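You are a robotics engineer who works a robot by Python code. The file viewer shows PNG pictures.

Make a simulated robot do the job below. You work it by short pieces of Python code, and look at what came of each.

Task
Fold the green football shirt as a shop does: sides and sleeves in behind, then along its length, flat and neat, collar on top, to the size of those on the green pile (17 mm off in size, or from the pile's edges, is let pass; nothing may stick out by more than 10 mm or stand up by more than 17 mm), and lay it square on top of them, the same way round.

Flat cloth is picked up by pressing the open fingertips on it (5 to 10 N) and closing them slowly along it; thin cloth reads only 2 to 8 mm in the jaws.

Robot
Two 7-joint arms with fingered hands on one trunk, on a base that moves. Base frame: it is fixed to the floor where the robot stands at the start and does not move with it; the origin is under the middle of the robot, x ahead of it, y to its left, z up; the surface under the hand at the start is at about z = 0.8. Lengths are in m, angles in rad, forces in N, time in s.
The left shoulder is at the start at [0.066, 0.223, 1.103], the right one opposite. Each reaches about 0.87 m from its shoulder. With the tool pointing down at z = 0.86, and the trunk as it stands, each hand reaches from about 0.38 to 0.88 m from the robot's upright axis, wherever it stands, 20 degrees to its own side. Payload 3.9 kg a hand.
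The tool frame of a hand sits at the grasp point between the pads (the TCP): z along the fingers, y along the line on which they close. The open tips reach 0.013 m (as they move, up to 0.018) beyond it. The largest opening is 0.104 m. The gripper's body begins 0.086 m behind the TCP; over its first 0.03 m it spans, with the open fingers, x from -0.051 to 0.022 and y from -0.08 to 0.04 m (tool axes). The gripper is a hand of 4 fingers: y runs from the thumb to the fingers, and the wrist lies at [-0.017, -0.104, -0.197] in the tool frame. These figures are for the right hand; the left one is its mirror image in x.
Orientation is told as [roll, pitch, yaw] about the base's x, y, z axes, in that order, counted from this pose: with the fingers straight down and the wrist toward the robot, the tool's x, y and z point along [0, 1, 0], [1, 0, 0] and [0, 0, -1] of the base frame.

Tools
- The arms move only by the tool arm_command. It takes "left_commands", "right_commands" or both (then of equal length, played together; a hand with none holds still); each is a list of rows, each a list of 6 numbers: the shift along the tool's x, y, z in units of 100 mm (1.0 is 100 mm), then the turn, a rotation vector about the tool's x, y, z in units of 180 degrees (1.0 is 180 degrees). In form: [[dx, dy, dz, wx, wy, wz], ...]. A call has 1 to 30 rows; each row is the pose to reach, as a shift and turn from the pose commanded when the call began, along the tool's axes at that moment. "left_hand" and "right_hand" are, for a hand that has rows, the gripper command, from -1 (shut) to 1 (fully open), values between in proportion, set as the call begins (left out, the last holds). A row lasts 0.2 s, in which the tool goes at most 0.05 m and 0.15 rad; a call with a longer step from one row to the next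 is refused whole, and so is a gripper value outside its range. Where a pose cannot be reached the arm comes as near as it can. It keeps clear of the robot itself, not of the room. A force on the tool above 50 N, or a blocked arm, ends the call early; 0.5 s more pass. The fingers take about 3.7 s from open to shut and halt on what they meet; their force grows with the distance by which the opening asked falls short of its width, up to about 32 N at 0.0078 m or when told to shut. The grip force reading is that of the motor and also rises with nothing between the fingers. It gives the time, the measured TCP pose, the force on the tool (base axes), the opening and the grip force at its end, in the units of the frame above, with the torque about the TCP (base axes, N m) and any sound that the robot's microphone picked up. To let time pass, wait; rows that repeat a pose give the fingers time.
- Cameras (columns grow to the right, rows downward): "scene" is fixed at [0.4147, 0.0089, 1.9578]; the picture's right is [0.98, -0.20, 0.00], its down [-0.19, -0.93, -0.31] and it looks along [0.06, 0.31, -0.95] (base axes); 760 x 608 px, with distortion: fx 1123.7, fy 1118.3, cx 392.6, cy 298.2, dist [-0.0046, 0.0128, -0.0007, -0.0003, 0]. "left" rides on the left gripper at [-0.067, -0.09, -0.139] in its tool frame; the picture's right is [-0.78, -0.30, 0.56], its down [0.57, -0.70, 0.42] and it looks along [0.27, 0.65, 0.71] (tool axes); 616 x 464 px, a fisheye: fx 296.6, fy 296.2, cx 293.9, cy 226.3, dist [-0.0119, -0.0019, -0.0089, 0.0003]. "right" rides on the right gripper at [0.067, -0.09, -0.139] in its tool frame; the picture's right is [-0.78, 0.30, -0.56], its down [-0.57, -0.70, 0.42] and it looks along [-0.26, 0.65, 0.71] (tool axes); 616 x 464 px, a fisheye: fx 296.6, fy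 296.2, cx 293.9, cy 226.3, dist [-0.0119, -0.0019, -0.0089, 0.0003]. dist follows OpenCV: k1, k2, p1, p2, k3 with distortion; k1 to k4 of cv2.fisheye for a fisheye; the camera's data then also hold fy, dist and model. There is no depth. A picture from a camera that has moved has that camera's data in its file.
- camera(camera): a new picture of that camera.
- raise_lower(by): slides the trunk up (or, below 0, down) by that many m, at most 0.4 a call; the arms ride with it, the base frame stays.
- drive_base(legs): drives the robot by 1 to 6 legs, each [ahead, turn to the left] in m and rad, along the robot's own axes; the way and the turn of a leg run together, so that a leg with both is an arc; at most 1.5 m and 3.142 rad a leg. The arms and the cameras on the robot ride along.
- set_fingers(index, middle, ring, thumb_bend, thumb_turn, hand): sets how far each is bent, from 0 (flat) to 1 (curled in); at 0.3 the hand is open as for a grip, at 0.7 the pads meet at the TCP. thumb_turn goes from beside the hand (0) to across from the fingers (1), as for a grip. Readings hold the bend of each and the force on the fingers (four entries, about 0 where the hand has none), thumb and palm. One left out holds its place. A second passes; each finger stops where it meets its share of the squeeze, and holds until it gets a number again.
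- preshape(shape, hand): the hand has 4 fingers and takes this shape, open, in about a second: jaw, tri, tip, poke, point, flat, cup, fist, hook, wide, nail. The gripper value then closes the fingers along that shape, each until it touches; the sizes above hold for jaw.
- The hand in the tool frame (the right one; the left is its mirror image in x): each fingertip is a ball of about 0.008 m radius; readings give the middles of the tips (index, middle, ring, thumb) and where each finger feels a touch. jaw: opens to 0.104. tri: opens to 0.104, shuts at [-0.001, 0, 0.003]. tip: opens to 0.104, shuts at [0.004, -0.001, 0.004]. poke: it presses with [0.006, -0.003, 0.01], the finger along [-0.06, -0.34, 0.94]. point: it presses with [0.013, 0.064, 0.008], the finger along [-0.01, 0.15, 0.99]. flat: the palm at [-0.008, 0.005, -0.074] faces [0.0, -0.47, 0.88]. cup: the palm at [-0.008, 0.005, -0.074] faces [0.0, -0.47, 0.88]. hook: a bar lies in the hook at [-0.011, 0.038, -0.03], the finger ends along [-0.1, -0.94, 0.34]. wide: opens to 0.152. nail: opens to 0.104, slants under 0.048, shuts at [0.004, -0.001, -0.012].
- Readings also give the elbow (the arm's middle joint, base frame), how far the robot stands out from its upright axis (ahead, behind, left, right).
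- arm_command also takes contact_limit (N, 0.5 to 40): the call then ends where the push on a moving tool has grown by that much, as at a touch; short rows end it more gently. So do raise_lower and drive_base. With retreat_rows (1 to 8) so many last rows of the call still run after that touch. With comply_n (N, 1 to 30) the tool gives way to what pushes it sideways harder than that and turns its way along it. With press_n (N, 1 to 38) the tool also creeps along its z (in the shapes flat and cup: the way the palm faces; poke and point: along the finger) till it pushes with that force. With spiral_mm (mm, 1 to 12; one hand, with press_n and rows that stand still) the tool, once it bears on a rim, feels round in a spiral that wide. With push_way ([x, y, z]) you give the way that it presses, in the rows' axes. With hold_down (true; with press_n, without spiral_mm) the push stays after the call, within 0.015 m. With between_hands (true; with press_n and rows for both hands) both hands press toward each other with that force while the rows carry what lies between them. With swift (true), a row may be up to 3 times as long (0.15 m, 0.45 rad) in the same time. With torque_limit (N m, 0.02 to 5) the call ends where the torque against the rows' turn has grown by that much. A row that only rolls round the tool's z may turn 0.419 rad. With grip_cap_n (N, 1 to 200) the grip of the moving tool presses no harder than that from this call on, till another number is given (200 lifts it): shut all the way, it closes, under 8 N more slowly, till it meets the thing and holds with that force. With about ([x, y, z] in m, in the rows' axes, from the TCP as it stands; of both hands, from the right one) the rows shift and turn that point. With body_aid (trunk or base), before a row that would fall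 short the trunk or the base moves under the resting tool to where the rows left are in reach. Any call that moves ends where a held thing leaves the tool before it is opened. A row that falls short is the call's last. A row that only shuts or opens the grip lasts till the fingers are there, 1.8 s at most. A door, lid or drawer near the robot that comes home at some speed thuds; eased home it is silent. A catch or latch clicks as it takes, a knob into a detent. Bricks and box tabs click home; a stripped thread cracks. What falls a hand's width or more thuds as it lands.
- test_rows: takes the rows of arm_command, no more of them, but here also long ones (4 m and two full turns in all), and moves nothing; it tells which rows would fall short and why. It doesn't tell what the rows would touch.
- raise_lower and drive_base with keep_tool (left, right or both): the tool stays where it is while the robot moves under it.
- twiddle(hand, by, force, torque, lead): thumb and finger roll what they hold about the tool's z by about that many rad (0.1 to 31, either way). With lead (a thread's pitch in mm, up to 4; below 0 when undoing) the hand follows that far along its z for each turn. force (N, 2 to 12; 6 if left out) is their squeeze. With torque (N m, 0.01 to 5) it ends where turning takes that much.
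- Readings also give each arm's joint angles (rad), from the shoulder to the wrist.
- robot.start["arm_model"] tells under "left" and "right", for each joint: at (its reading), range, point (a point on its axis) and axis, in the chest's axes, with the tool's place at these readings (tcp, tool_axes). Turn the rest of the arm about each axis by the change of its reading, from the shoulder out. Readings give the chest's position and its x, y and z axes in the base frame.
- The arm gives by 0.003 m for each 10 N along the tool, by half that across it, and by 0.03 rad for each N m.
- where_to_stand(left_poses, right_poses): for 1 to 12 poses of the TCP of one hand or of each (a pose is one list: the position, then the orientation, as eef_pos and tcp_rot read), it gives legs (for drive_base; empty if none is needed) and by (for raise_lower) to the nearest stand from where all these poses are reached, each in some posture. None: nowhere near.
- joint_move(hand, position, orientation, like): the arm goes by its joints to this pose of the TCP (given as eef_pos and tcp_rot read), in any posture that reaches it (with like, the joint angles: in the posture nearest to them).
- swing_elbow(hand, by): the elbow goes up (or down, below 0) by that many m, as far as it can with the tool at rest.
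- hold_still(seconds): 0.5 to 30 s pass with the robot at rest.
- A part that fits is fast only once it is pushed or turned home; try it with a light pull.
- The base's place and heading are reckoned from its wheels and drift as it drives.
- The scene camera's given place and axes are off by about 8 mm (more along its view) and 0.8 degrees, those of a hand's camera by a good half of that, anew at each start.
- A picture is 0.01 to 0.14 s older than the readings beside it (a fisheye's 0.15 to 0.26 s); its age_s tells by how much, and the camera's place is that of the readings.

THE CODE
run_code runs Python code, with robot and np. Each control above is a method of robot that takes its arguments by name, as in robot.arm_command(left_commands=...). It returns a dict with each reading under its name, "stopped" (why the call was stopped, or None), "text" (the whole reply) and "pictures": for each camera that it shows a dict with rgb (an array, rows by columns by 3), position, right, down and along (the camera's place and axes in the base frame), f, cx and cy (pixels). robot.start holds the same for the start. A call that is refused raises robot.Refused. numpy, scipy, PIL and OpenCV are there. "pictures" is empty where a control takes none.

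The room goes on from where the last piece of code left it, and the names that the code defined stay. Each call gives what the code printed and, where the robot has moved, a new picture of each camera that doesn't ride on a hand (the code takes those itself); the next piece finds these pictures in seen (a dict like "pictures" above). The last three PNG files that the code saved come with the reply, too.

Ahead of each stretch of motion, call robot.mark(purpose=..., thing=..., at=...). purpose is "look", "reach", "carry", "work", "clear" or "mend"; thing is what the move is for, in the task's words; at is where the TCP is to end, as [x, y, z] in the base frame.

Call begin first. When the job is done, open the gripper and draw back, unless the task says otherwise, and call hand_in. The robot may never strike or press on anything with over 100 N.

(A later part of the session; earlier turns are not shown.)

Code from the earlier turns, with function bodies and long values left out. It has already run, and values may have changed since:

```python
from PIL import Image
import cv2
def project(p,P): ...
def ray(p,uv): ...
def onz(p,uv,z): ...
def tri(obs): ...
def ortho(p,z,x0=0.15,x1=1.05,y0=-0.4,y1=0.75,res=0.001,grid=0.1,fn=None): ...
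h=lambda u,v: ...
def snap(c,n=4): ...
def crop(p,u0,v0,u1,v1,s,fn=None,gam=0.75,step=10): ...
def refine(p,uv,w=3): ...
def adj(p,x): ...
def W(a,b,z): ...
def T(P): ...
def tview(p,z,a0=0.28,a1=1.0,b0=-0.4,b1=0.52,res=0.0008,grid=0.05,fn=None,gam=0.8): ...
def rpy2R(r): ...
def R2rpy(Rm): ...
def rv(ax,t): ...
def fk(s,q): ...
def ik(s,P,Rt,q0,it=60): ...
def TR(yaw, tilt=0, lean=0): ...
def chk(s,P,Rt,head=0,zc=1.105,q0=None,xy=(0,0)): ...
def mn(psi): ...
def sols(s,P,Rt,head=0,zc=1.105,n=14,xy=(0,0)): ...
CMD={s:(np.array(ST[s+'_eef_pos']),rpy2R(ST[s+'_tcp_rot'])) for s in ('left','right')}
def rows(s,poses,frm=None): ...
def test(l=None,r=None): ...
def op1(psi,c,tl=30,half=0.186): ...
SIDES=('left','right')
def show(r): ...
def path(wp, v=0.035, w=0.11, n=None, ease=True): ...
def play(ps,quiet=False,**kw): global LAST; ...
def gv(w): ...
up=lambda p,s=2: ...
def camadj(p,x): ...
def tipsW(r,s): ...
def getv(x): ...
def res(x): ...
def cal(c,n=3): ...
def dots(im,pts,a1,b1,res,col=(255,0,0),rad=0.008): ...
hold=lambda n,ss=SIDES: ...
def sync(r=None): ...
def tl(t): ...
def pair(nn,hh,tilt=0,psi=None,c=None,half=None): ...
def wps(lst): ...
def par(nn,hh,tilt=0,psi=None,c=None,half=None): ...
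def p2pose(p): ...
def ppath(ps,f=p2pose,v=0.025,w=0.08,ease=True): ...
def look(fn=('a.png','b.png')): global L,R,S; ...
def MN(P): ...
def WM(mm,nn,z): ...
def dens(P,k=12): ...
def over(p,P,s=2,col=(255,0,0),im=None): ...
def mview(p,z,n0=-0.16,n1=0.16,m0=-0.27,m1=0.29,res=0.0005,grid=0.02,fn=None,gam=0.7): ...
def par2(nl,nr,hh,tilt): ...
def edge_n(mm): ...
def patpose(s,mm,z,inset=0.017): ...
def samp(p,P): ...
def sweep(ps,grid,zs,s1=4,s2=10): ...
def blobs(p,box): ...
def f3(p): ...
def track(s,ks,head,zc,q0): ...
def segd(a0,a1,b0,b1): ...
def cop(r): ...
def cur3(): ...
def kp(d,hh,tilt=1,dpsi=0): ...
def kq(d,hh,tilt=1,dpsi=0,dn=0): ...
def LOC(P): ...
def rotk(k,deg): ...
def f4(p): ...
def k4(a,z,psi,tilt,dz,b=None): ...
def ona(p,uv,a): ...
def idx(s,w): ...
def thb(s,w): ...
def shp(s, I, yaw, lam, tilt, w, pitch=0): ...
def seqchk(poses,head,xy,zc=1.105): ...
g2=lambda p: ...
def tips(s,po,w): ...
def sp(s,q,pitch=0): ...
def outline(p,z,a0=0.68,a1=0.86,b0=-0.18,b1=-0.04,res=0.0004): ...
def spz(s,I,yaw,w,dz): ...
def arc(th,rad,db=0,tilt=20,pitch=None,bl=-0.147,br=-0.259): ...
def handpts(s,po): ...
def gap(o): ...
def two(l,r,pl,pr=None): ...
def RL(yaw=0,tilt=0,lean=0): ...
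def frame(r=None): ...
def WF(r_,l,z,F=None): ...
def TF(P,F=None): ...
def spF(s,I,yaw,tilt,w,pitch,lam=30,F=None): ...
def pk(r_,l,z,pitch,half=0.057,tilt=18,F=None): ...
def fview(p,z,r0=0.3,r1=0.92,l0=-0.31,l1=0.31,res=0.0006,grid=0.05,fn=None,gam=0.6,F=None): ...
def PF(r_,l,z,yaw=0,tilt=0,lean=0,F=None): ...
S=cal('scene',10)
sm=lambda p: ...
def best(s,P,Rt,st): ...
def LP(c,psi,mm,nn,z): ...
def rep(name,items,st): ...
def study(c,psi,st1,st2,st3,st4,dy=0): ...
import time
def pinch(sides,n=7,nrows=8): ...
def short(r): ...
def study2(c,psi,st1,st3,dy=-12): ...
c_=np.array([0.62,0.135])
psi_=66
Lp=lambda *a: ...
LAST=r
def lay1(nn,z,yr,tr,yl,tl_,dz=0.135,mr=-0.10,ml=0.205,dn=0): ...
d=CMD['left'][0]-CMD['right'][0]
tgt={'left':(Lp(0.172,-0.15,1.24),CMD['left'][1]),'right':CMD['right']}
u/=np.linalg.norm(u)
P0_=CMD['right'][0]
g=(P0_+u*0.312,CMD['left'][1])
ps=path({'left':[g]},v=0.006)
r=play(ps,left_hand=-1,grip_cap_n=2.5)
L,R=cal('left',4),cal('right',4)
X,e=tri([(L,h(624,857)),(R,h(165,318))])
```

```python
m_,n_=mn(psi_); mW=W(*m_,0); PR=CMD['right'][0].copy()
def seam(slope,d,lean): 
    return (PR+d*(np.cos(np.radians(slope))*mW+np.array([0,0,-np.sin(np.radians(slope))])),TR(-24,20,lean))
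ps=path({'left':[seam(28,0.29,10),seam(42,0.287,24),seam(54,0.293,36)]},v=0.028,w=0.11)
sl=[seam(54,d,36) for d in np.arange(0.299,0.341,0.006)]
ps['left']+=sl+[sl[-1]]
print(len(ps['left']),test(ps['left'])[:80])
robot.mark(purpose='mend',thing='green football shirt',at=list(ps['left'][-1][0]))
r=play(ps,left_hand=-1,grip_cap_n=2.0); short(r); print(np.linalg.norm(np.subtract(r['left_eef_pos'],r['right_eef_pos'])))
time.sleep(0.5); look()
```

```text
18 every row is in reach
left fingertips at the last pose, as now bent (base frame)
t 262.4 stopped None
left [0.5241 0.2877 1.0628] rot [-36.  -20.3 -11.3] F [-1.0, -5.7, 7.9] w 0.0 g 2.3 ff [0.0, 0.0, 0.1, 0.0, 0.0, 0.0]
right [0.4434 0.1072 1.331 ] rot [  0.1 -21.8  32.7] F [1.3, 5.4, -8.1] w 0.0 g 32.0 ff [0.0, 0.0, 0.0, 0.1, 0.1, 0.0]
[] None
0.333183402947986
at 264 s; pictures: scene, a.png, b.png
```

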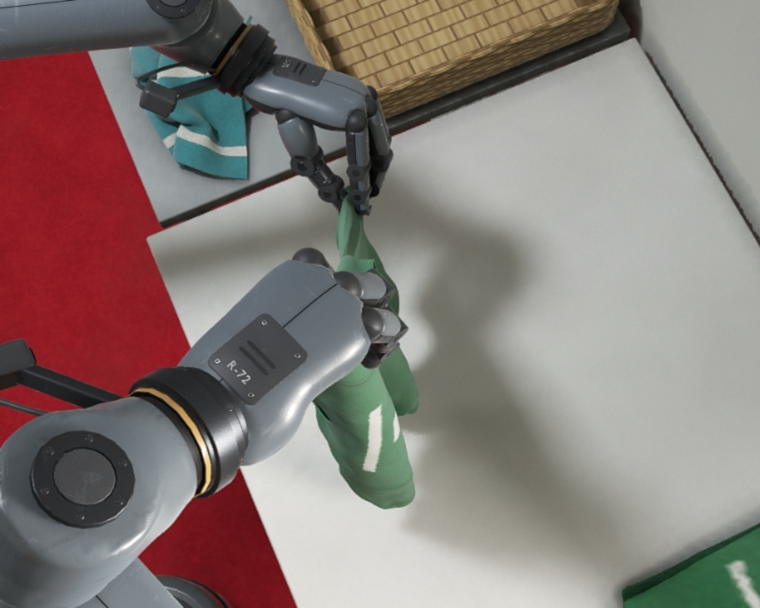

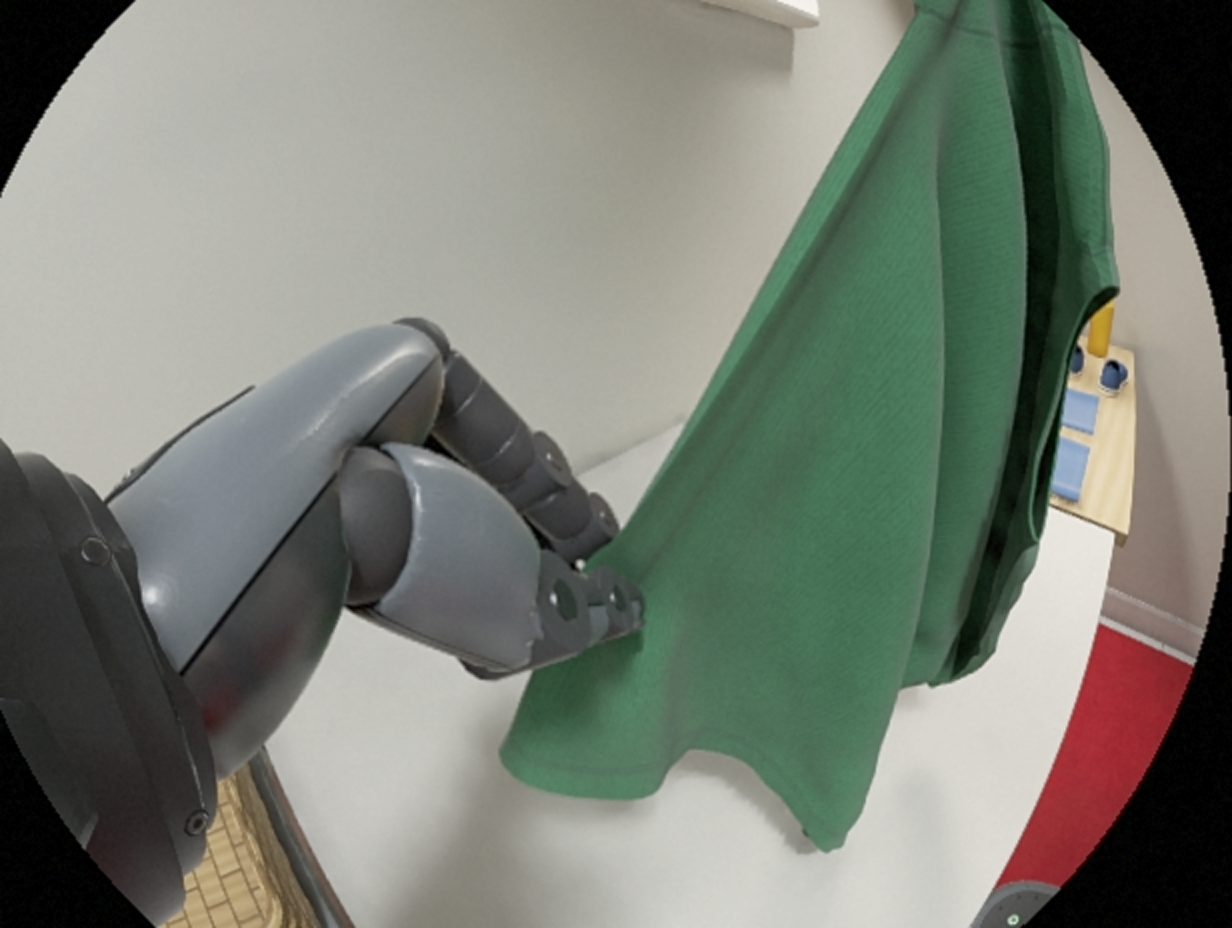

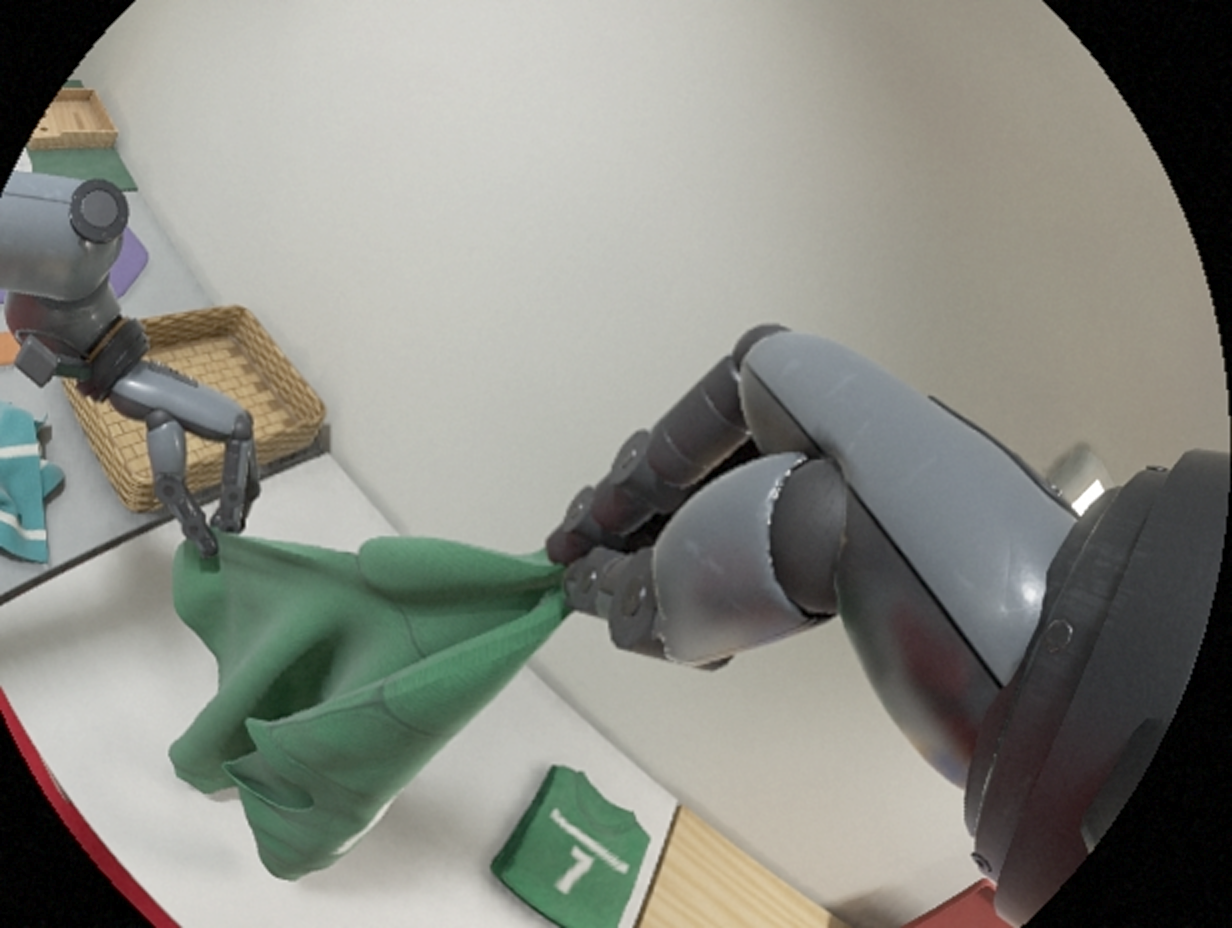

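```python
def ontool(p,uv,s,y=0):
    P=np.array(LAST[s+'_eef_pos']);Rm=rpy2R(LAST[s+'_tcp_rot'])
    o=Rm.T@(p['position']-P);d=Rm.T@ray(p,uv); return o+d*(y-o[1])/d[1]
for y in (-0.01,0,0.01,0.02): print(y,[ontool(L,h(*uv),'left',y).round(3) for uv in ((502,752),(530,675),(590,560),(650,797))])
X,e=tri([(L,h(502,752)),(R,h(178,560))]); print(rpy2R(LAST['left_tcp_rot']).T@(X-LAST['left_eef_pos']),e)
crop(R,70,240,150,330,10,'b.png',gam=0.5)
```

```text
-0.01 [array([ 0.115, -0.01 ,  0.08 ]), array([ 0.043, -0.01 ,  0.018]), array([-0.013, -0.01 , -0.023]), array([ 0.23 , -0.01 ,  0.431])]
0 [array([0.139, 0.   , 0.109]), array([ 0.057, -0.   ,  0.039]), array([-0.006,  0.   , -0.008]), array([0.269, 0.   , 0.505])]
0.01 [array([0.163, 0.01 , 0.138]), array([0.072, 0.01 , 0.06 ]), array([0.001, 0.01 , 0.008]), array([0.308, 0.01 , 0.58 ])]
0.02 [array([0.187, 0.02 , 0.167]), array([0.086, 0.02 , 0.081]), array([0.008, 0.02 , 0.023]), array([0.347, 0.02 , 0.654])]
[ 0.06930745 -0.03517567  0.03228703] [np.float64(0.008605601125022313), np.float64(0.008605601125022145)]
at 264 s; pictures: b.png
```

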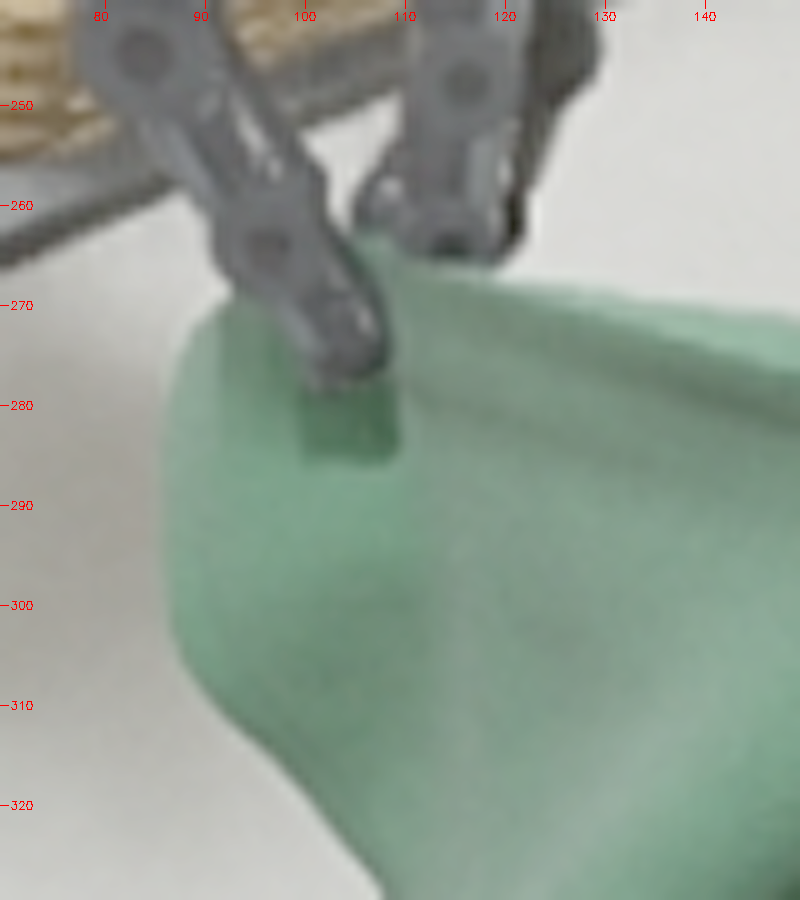

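```python
sl=[seam(54,d,36) for d in np.arange(0.347,0.396,0.006)]
robot.mark(purpose='mend',thing='green football shirt',at=list(sl[-1][0]))
r=play({'left':sl},left_hand=-1,grip_cap_n=2.0); short(r)
wp={'left':[seam(52,0.35,33),seam(35,0.32,18),(Lp(0.193,-0.15,1.245),TR(-24,25,0))]}
ps=path(wp,v=0.028,w=0.11); ps['left']=[CMD['left']]+ps['left']
robot.mark(purpose='mend',thing='green football shirt',at=list(ps['left'][-1][0]))
r=play(ps,left_hand=-1,grip_cap_n=200); short(r); print(np.linalg.norm(np.subtract(r['left_eef_pos'],r['right_eef_pos'])))
time.sleep(1.5); look()
```

```text
t 266.2 stopped None
left [0.537  0.316  1.0192] rot [-35.8 -20.4 -11.6] F [-1.1, -5.8, 8.2] w 0.0 g 2.1 ff [0.0, 0.1, 0.0, 0.0, 0.0, 0.1]
right [0.4431 0.1074 1.3308] rot [  0.  -21.8  32.7] F [1.4, 5.4, -8.5] w 0.0 g 31.8 ff [0.0, 0.1, 0.1, 0.1, 0.0, 0.0]
[] None
t 269.4 stopped None
left [0.5614 0.3732 1.2447] rot [ -0.3 -25.  -11.4] F [0.0, -0.5, 0.2] w 0.0 g 32.1 ff [0.0, 0.1, 0.0, 0.0, 0.0, 0.0]
right [0.4425 0.1069 1.3346] rot [  0.2 -22.   32.6] F [0.4, 0.1, -0.5] w 0.0 g 32.0 ff [0.1, 0.0, 0.1, 0.1, 0.1, 0.0]
[] None
0.3051872539933475
at 271 s; pictures: scene, a.png, b.png
```

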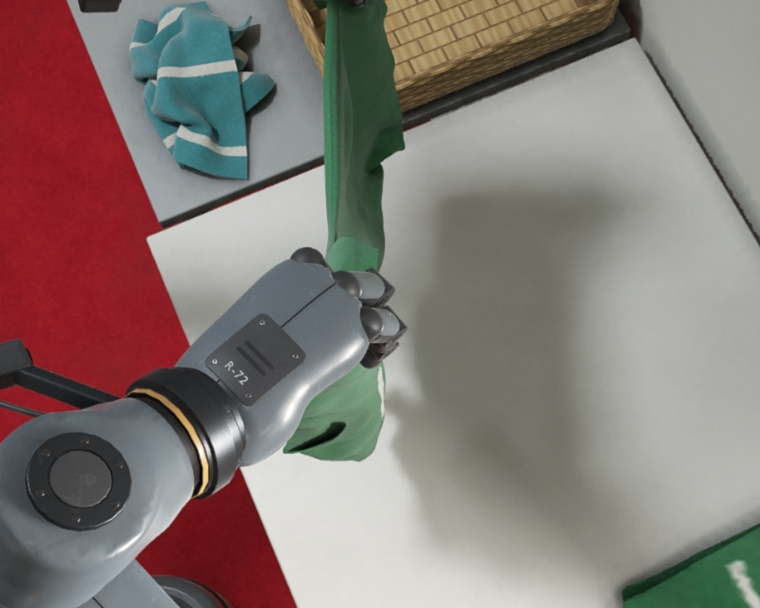

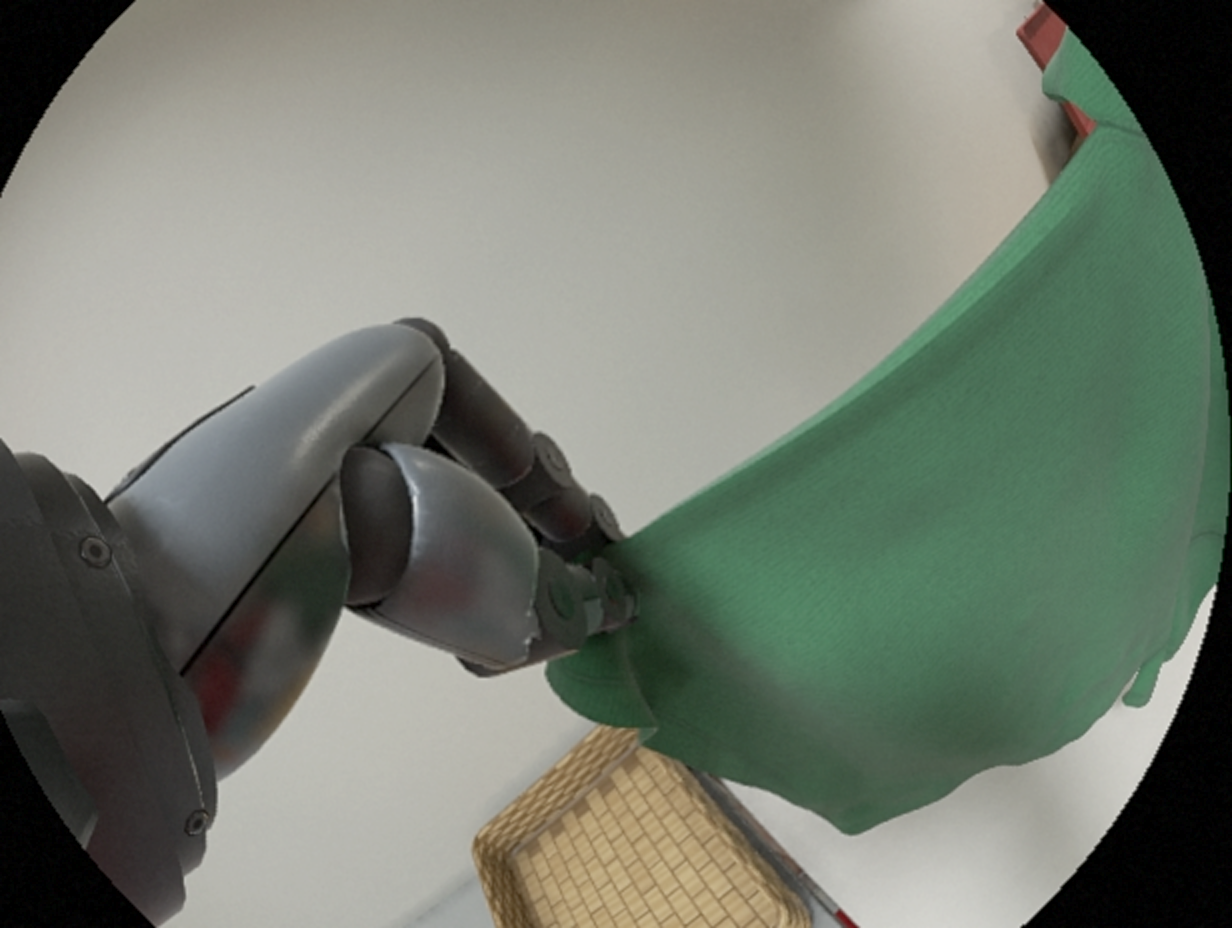

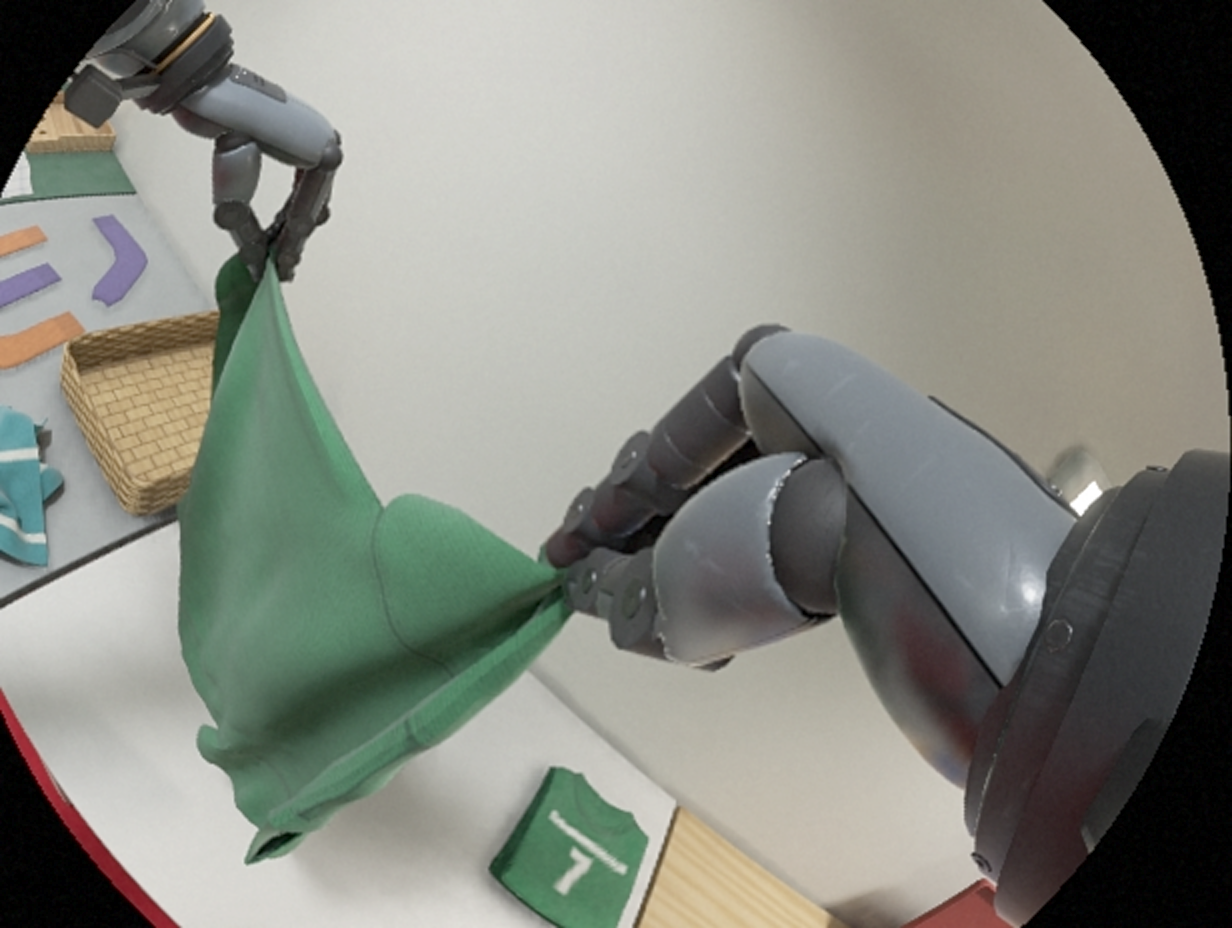

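```python
import inspect
look()
show(LAST)
```

```text
t 269.4 stopped None
left [0.5614 0.3732 1.2447] rot [ -0.3 -25.  -11.4] F [0.0, -0.5, 0.2] w 0.0 g 32.1 ff [0.0, 0.1, 0.0, 0.0, 0.0, 0.0]
right [0.4425 0.1069 1.3346] rot [  0.2 -22.   32.6] F [0.4, 0.1, -0.5] w 0.0 g 32.0 ff [0.1, 0.0, 0.1, 0.1, 0.1, 0.0]
at 271 s; pictures: a.png, b.png
```

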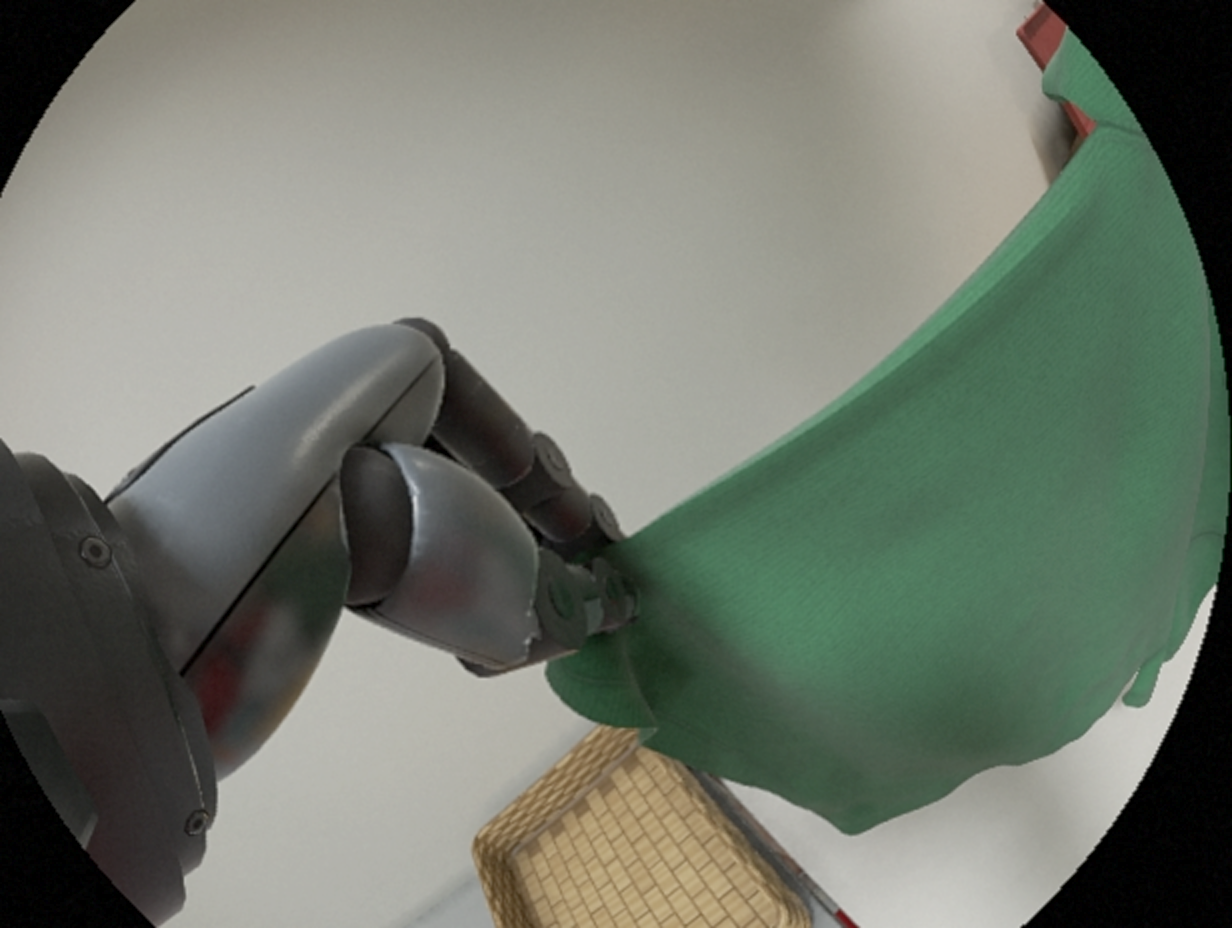

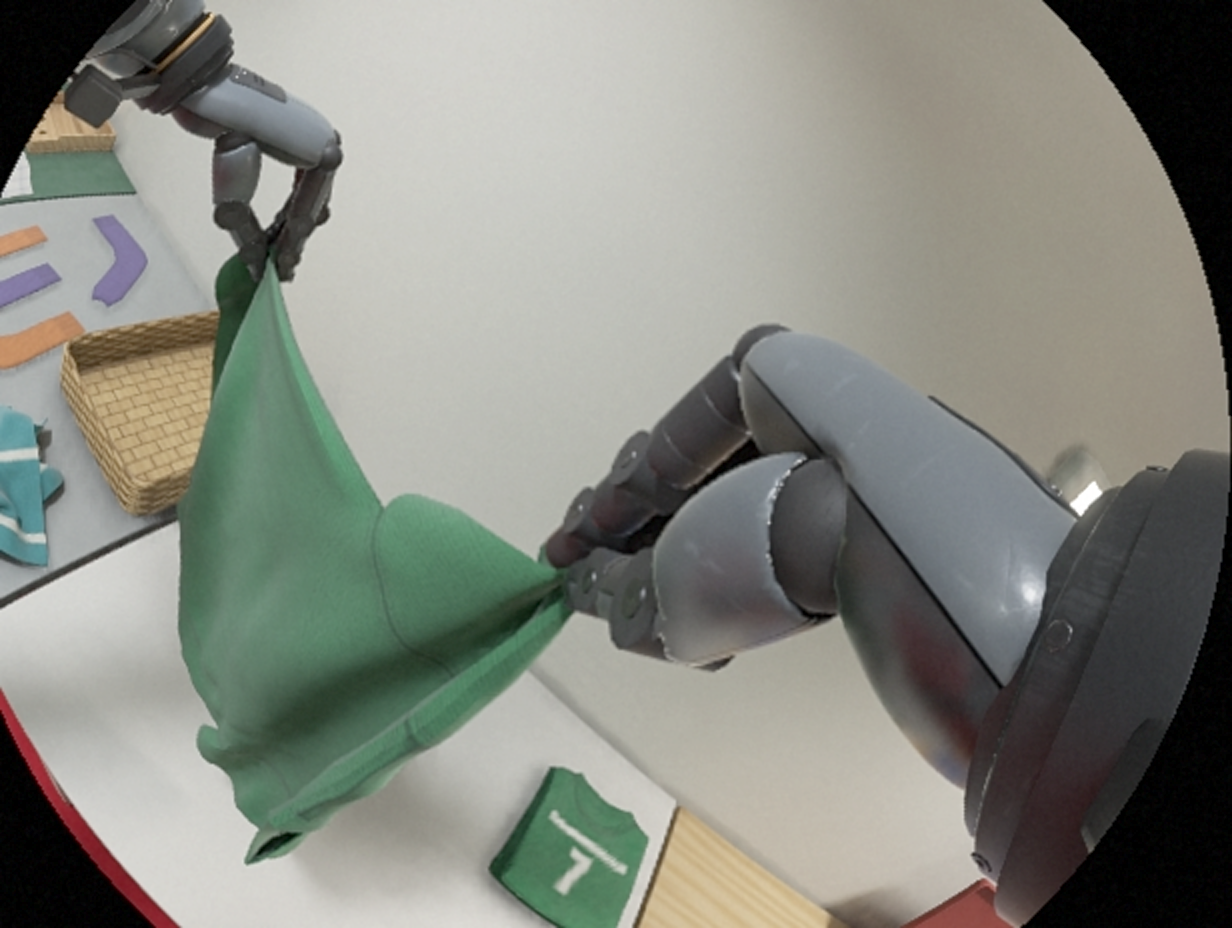

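```python
Image.fromarray((255*(cv2.resize(S['rgb'],None,fx=1.6,fy=1.6,interpolation=cv2.INTER_CUBIC)/255.)**0.75).astype(np.uint8)).save('s.png')
crop(R,60,200,330,450,4,'c.png',step=20)
print(T(S['position']),T(L['position']),T(R['position']))
print(LAST['text'])
```

```text
[ 0.39806049 -0.0829564   1.96347088] [0.40799269 0.36823985 1.33628992] [0.29388064 0.12531299 1.43269668]
t: 269.4
left_eef_pos: [0.4667, 0.4865, 1.2447]
left_tcp_rot: [-0.005, -0.436, -0.199]
left_contact_force: [0.0, -0.5, 0.2]
left_wrist_torque: [0.05, 0.05, 0.02]
left_gripper_width: 0.0
left_grip_force: 32.1
left_shape: jaw
left_bend: [0.67, 0.72, 0.72, 0.71, 1.0]
left_finger forces: [0.0, 0.1, 0.0, 0.0, 0.0, 0.0]
left_fingertips: [[-0.007, 0.0049, 0.0053], [0.011, -0.0004, 0.0039], [0.0293, 0.0014, 0.0004], [-0.0026, -0.008, 0.0027]]
left_joint angles: [1.08, 1.684, -0.777, 1.81, 1.977, -0.691, -0.15]
left_elbow: [-0.0459, 0.483, 1.31]
right_eef_pos: [0.4086, 0.2007, 1.3346]
right_tcp_rot: [0.004, -0.384, 0.569]
right_contact_force: [0.4, 0.1, -0.5]
right_wrist_torque: [0.03, 0.04, 0.04]
right_gripper_width: 0.0
right_grip_force: 32.0
right_shape: jaw
right_bend: [0.64, 0.67, 0.72, 0.73, 1.0]
right_finger forces: [0.1, 0.0, 0.1, 0.1, 0.1, 0.0]
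right_fingertips: [[0.0072, 0.0084, 0.0056], [-0.0107, 0.009, 0.0069], [-0.0292, 0.0008, -0.0001], [-0.0017, 0.0007, 0.0013]]
right_joint angles: [1.738, 0.812, -0.949, 2.162, 1.016, -1.684, 1.435]
right_elbow: [0.4089, -0.2059, 1.3489]
left joints allow a turn about the tool's z of: [1.745, -3.142]
trunk travel left (down, up): [-0.685, 0.255]
robot x, y, heading: [-0.0254, -0.036, 0.359]
stands out: [0.69, 0.24, 0.56, 0.38]
chest position: [-0.0264, -0.0345, 1.2351]
chest axes: [[0.9365, 0.3508, -0.0003], [-0.3508, 0.9365, -0.0002], [0.0002, 0.0003, 1.0]]
at 271 s; pictures: s.png, c.png
```

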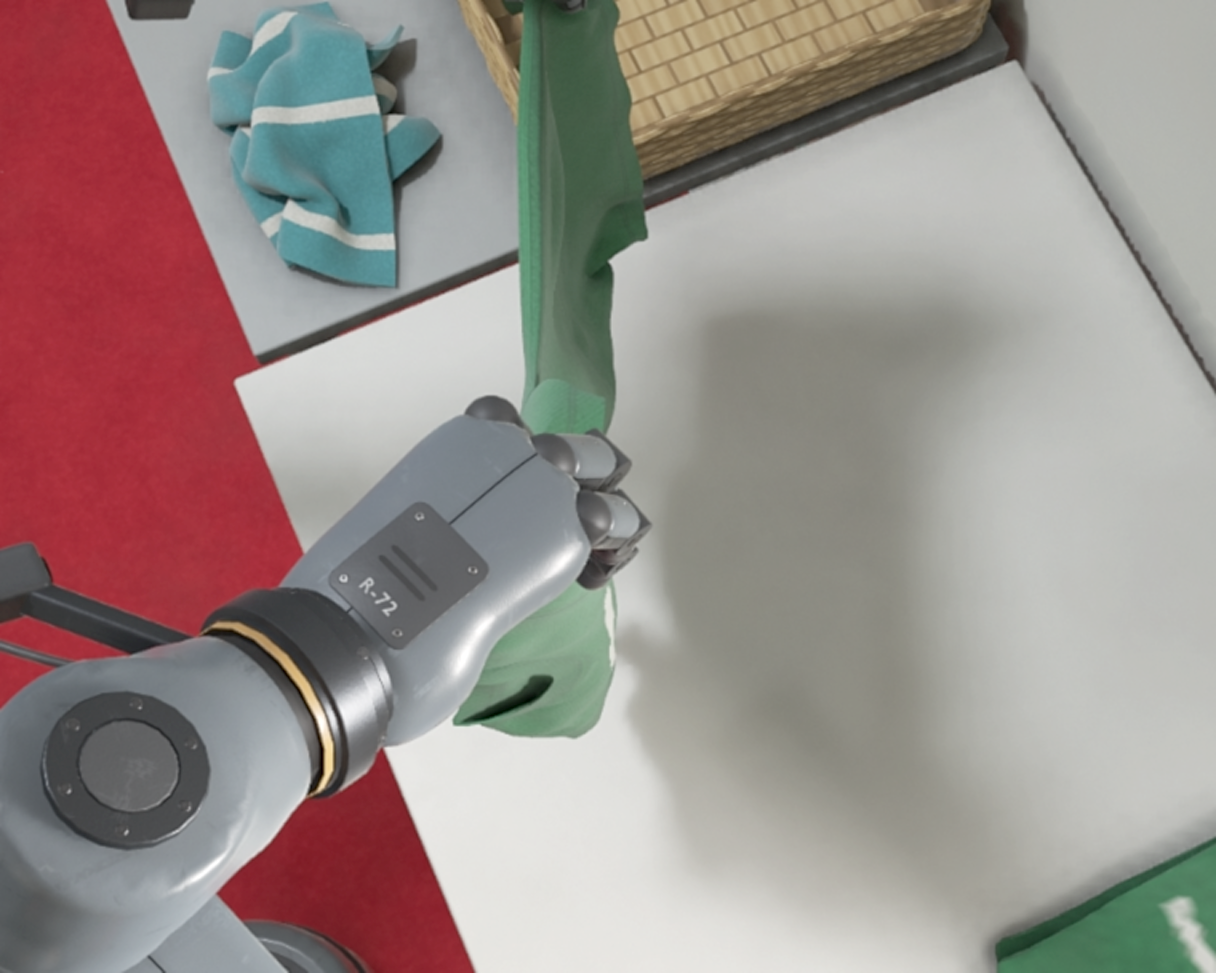

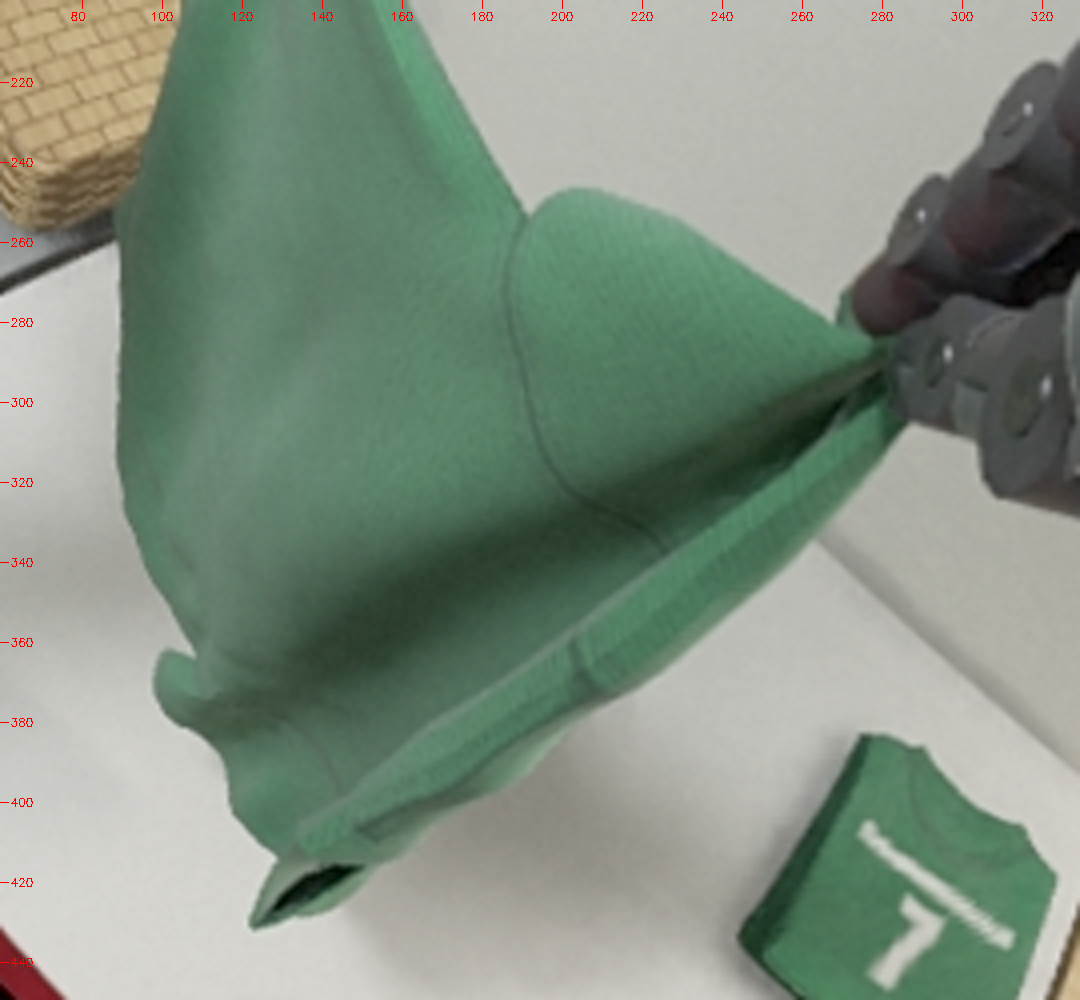

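```python
GR=np.array([0.238,-0.10]);GL=np.array([0.148,0.193])
def lay2(s,th,yr,tr,yl,tl_,adv=0.0,dzr=0,dzl=0,zt=0.812):
    u=np.array([np.cos(np.radians(th)),np.sin(np.radians(th))]); out={}
    for side,G,y,t,dz in (('right',GR,yr,tr,dzr),('left',GL,yl,tl_,dzl)):
        H=u@G-s; f=G-H*u+adv*u
        out[side]=(Lp(f[1],f[0],zt+H+dz),TR(y,t))
    return out
for th in (10,14):
  for yr,tr in ((20,22),(20,10),(10,10),(30,15)):
    p=lay2(-0.28,th,yr,tr,-15,20,adv=0.015,dzr=0.01,dzl=0.01)
    print(th,yr,tr,T(p['right'][0]).round(3),T(p['left'][0]).round(3),test([p['left']],[p['right']])[:200])
print(tri([(L,h(1135,700)),(R,(100,365))]),tri([(L,h(1135,700)),(R,(135,410))]))
X,e=tri([(S,(455/1.6,720/1.6)),(R,(123,430))]);print(T(X),e)
X,e=tri([(S,(646/1.6,238/1.6)),(L,h(853,833))]);print(T(X),e)
```

```text
10 20 22 [0.329 0.063 1.319] [0.403 0.359 1.281] every row is in reach
left fingertips at the last pose, as now bent (base frame): [[0.32, 0.431, 1.278], [0.316, 0.45, 1.277], [0.317, 0.468, 1.28], [0.308, 0.437, 1.275]]
right fingertips at the last
10 20 10 [0.329 0.063 1.319] [0.403 0.359 1.281] every row is in reach
left fingertips at the last pose, as now bent (base frame): [[0.32, 0.431, 1.278], [0.316, 0.45, 1.277], [0.317, 0.468, 1.28], [0.308, 0.437, 1.275]]
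right fingertips at the last
10 10 10 [0.329 0.063 1.319] [0.403 0.359 1.281] every row is in reach
left fingertips at the last pose, as now bent (base frame): [[0.32, 0.431, 1.278], [0.316, 0.45, 1.277], [0.317, 0.468, 1.28], [0.308, 0.437, 1.275]]
right fingertips at the last
10 30 15 [0.329 0.063 1.319] [0.403 0.359 1.281] every row is in reach
left fingertips at the last pose, as now bent (base frame): [[0.32, 0.431, 1.278], [0.316, 0.45, 1.277], [0.317, 0.468, 1.28], [0.308, 0.437, 1.275]]
right fingertips at the last
14 20 22 [0.332 0.029 1.309] [0.385 0.33  1.292] right hand would fall short: row 1 (row 1: joint 4, 6 at its end (1 is at the shoulder); short by 0.024 m and 0.0 rad; another posture of the arm reaches the last pose; with body_aid the robot looks f
14 20 10 [0.332 0.029 1.309] [0.385 0.33  1.292] every row is in reach
left fingertips at the last pose, as now bent (base frame): [[0.31, 0.4, 1.289], [0.305, 0.418, 1.288], [0.306, 0.436, 1.291], [0.297, 0.405, 1.286]]
right fingertips at the last
14 10 10 [0.332 0.029 1.309] [0.385 0.33  1.292] every row is in reach
left fingertips at the last pose, as now bent (base frame): [[0.31, 0.4, 1.289], [0.305, 0.418, 1.288], [0.306, 0.436, 1.291], [0.297, 0.405, 1.286]]
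right fingertips at the last
14 30 15 [0.332 0.029 1.309] [0.385 0.33  1.292] right hand would fall short: row 1 (row 1: joint 4, 6 at its end (1 is at the shoulder); short by 0.005 m and 0.0 rad; another posture of the arm reaches the last pose; with body_aid the robot looks f
(array([0.40835514, 0.30421528, 0.9231878 ]), [np.float64(0.0003004288773614152), np.float64(0.0003004288773611801)]) (array([0.47081285, 0.22467492, 0.71027945]), [np.float64(0.016488800000390894), np.float64(0.016488800000390845)])
[0.38033134 0.1095154  1.05616915] [np.float64(0.0008431153262532208), np.float64(0.00084311532625319)]
[0.61201823 0.39306991 0.87413168] [np.float64(0.00509894394706364), np.float64(0.005098943947063535)]
at 271 s; pictures: scene
```

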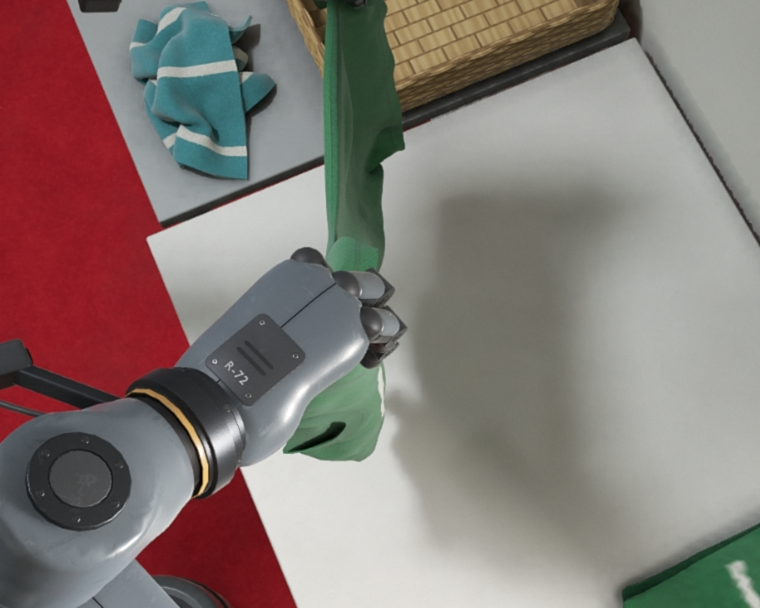

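```python
p=lay2(-0.28,14,15,10,-15,18,adv=0.02,dzr=0.01,dzl=0.01)
robot.mark(purpose='carry',thing='green football shirt',at=list(p['right'][0]))
ps=path(wps([p]),v=0.02)
print(test(ps['left'],ps['right'])[:200])
r=play(ps); short(r)
robot.hold_still(seconds=0.8)
look()
```

```text
every row is in reach
left fingertips at the last pose, as now bent (base frame): [[0.315, 0.4, 1.289], [0.31, 0.418, 1.288], [0.311, 0.436, 1.291], [0.302, 0.406, 1.287]]
right fingertips at the last
t 273.8 stopped None
left [0.3904 0.331  1.2918] rot [  0.1 -17.9  -2.6] F [0.4, -0.2, 0.4] w 0.0 g 32.0 ff [0.0, 0.1, 0.0, 0.1, 0.1, 0.0]
right [0.3373 0.0302 1.3085] rot [ 0.1 -9.9 27.7] F [0.3, 0.3, -0.4] w 0.0 g 31.8 ff [0.0, 0.1, 0.0, 0.0, 0.1, 0.0]
[] None
at 277 s; pictures: scene, a.png, b.png
```

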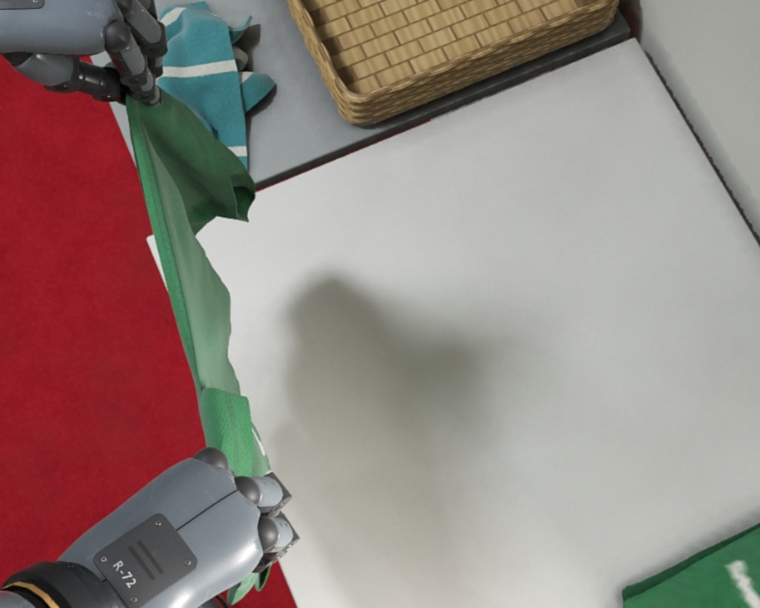

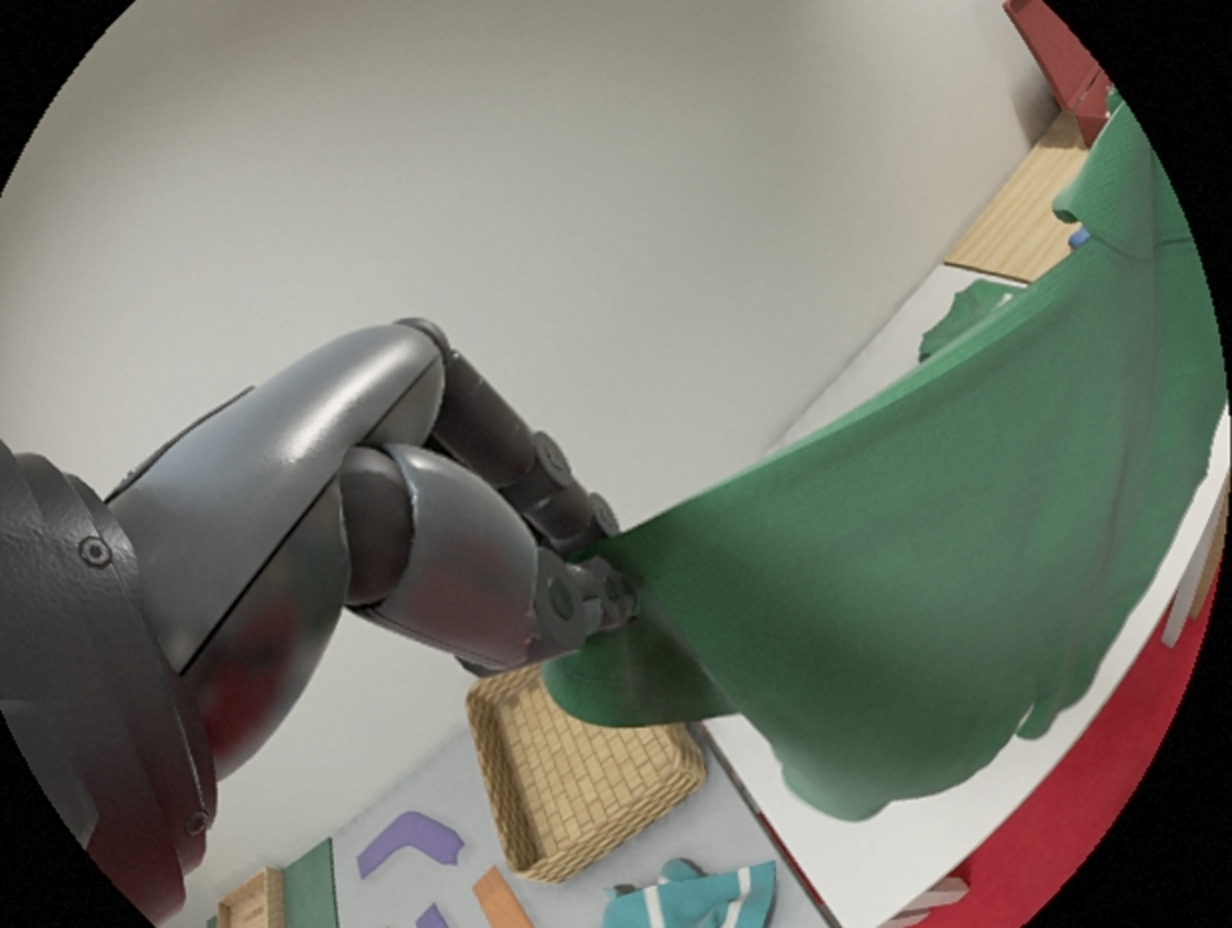

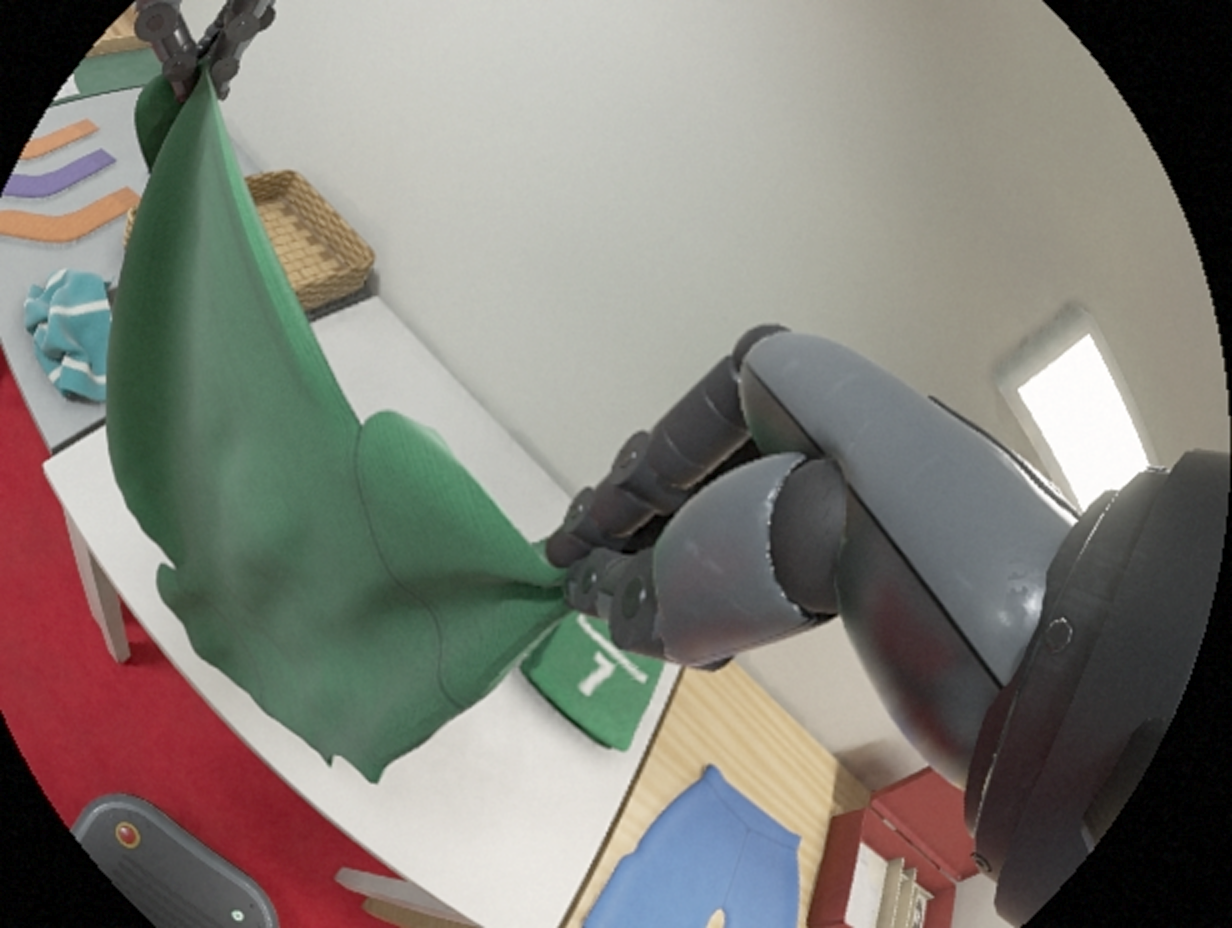

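```python
def TN(X):
    t=T(X); m,n=mn(psi_); d=t[:2]-np.array(c_); return np.array([d@n,d@m,t[2]]).round(3)
X,e=tri([(L,h(1027,737)),(R,h(162,568))]);print('cuff corner',T(X),TN(X),e)
X,e=tri([(L,h(1075,700)),(R,h(195,655))]);print('tip?',T(X),TN(X),e)
X,e=tri([(L,h(1143,260)),(R,h(357,470))]);print('seam',T(X),TN(X),e)
crop(R,50,240,250,410,5,'c.png',step=20);crop(L,440,240,616,420,5,'d.png',step=20)
```

```text
cuff corner [0.34438406 0.22433801 0.93267331] [-0.288 -0.03   0.933] [np.float64(0.0036745386873573965), np.float64(0.00367453868735746)]
tip? [0.33991405 0.16179916 0.85487083] [-0.267 -0.089  0.855] [np.float64(0.0019463235918094563), np.float64(0.0019463235918093756)]
seam [0.33567955 0.10926444 1.25640171] [-0.249 -0.139  1.256] [np.float64(0.0052529830639043), np.float64(0.005252983063904434)]
at 277 s; pictures: c.png, d.png
```

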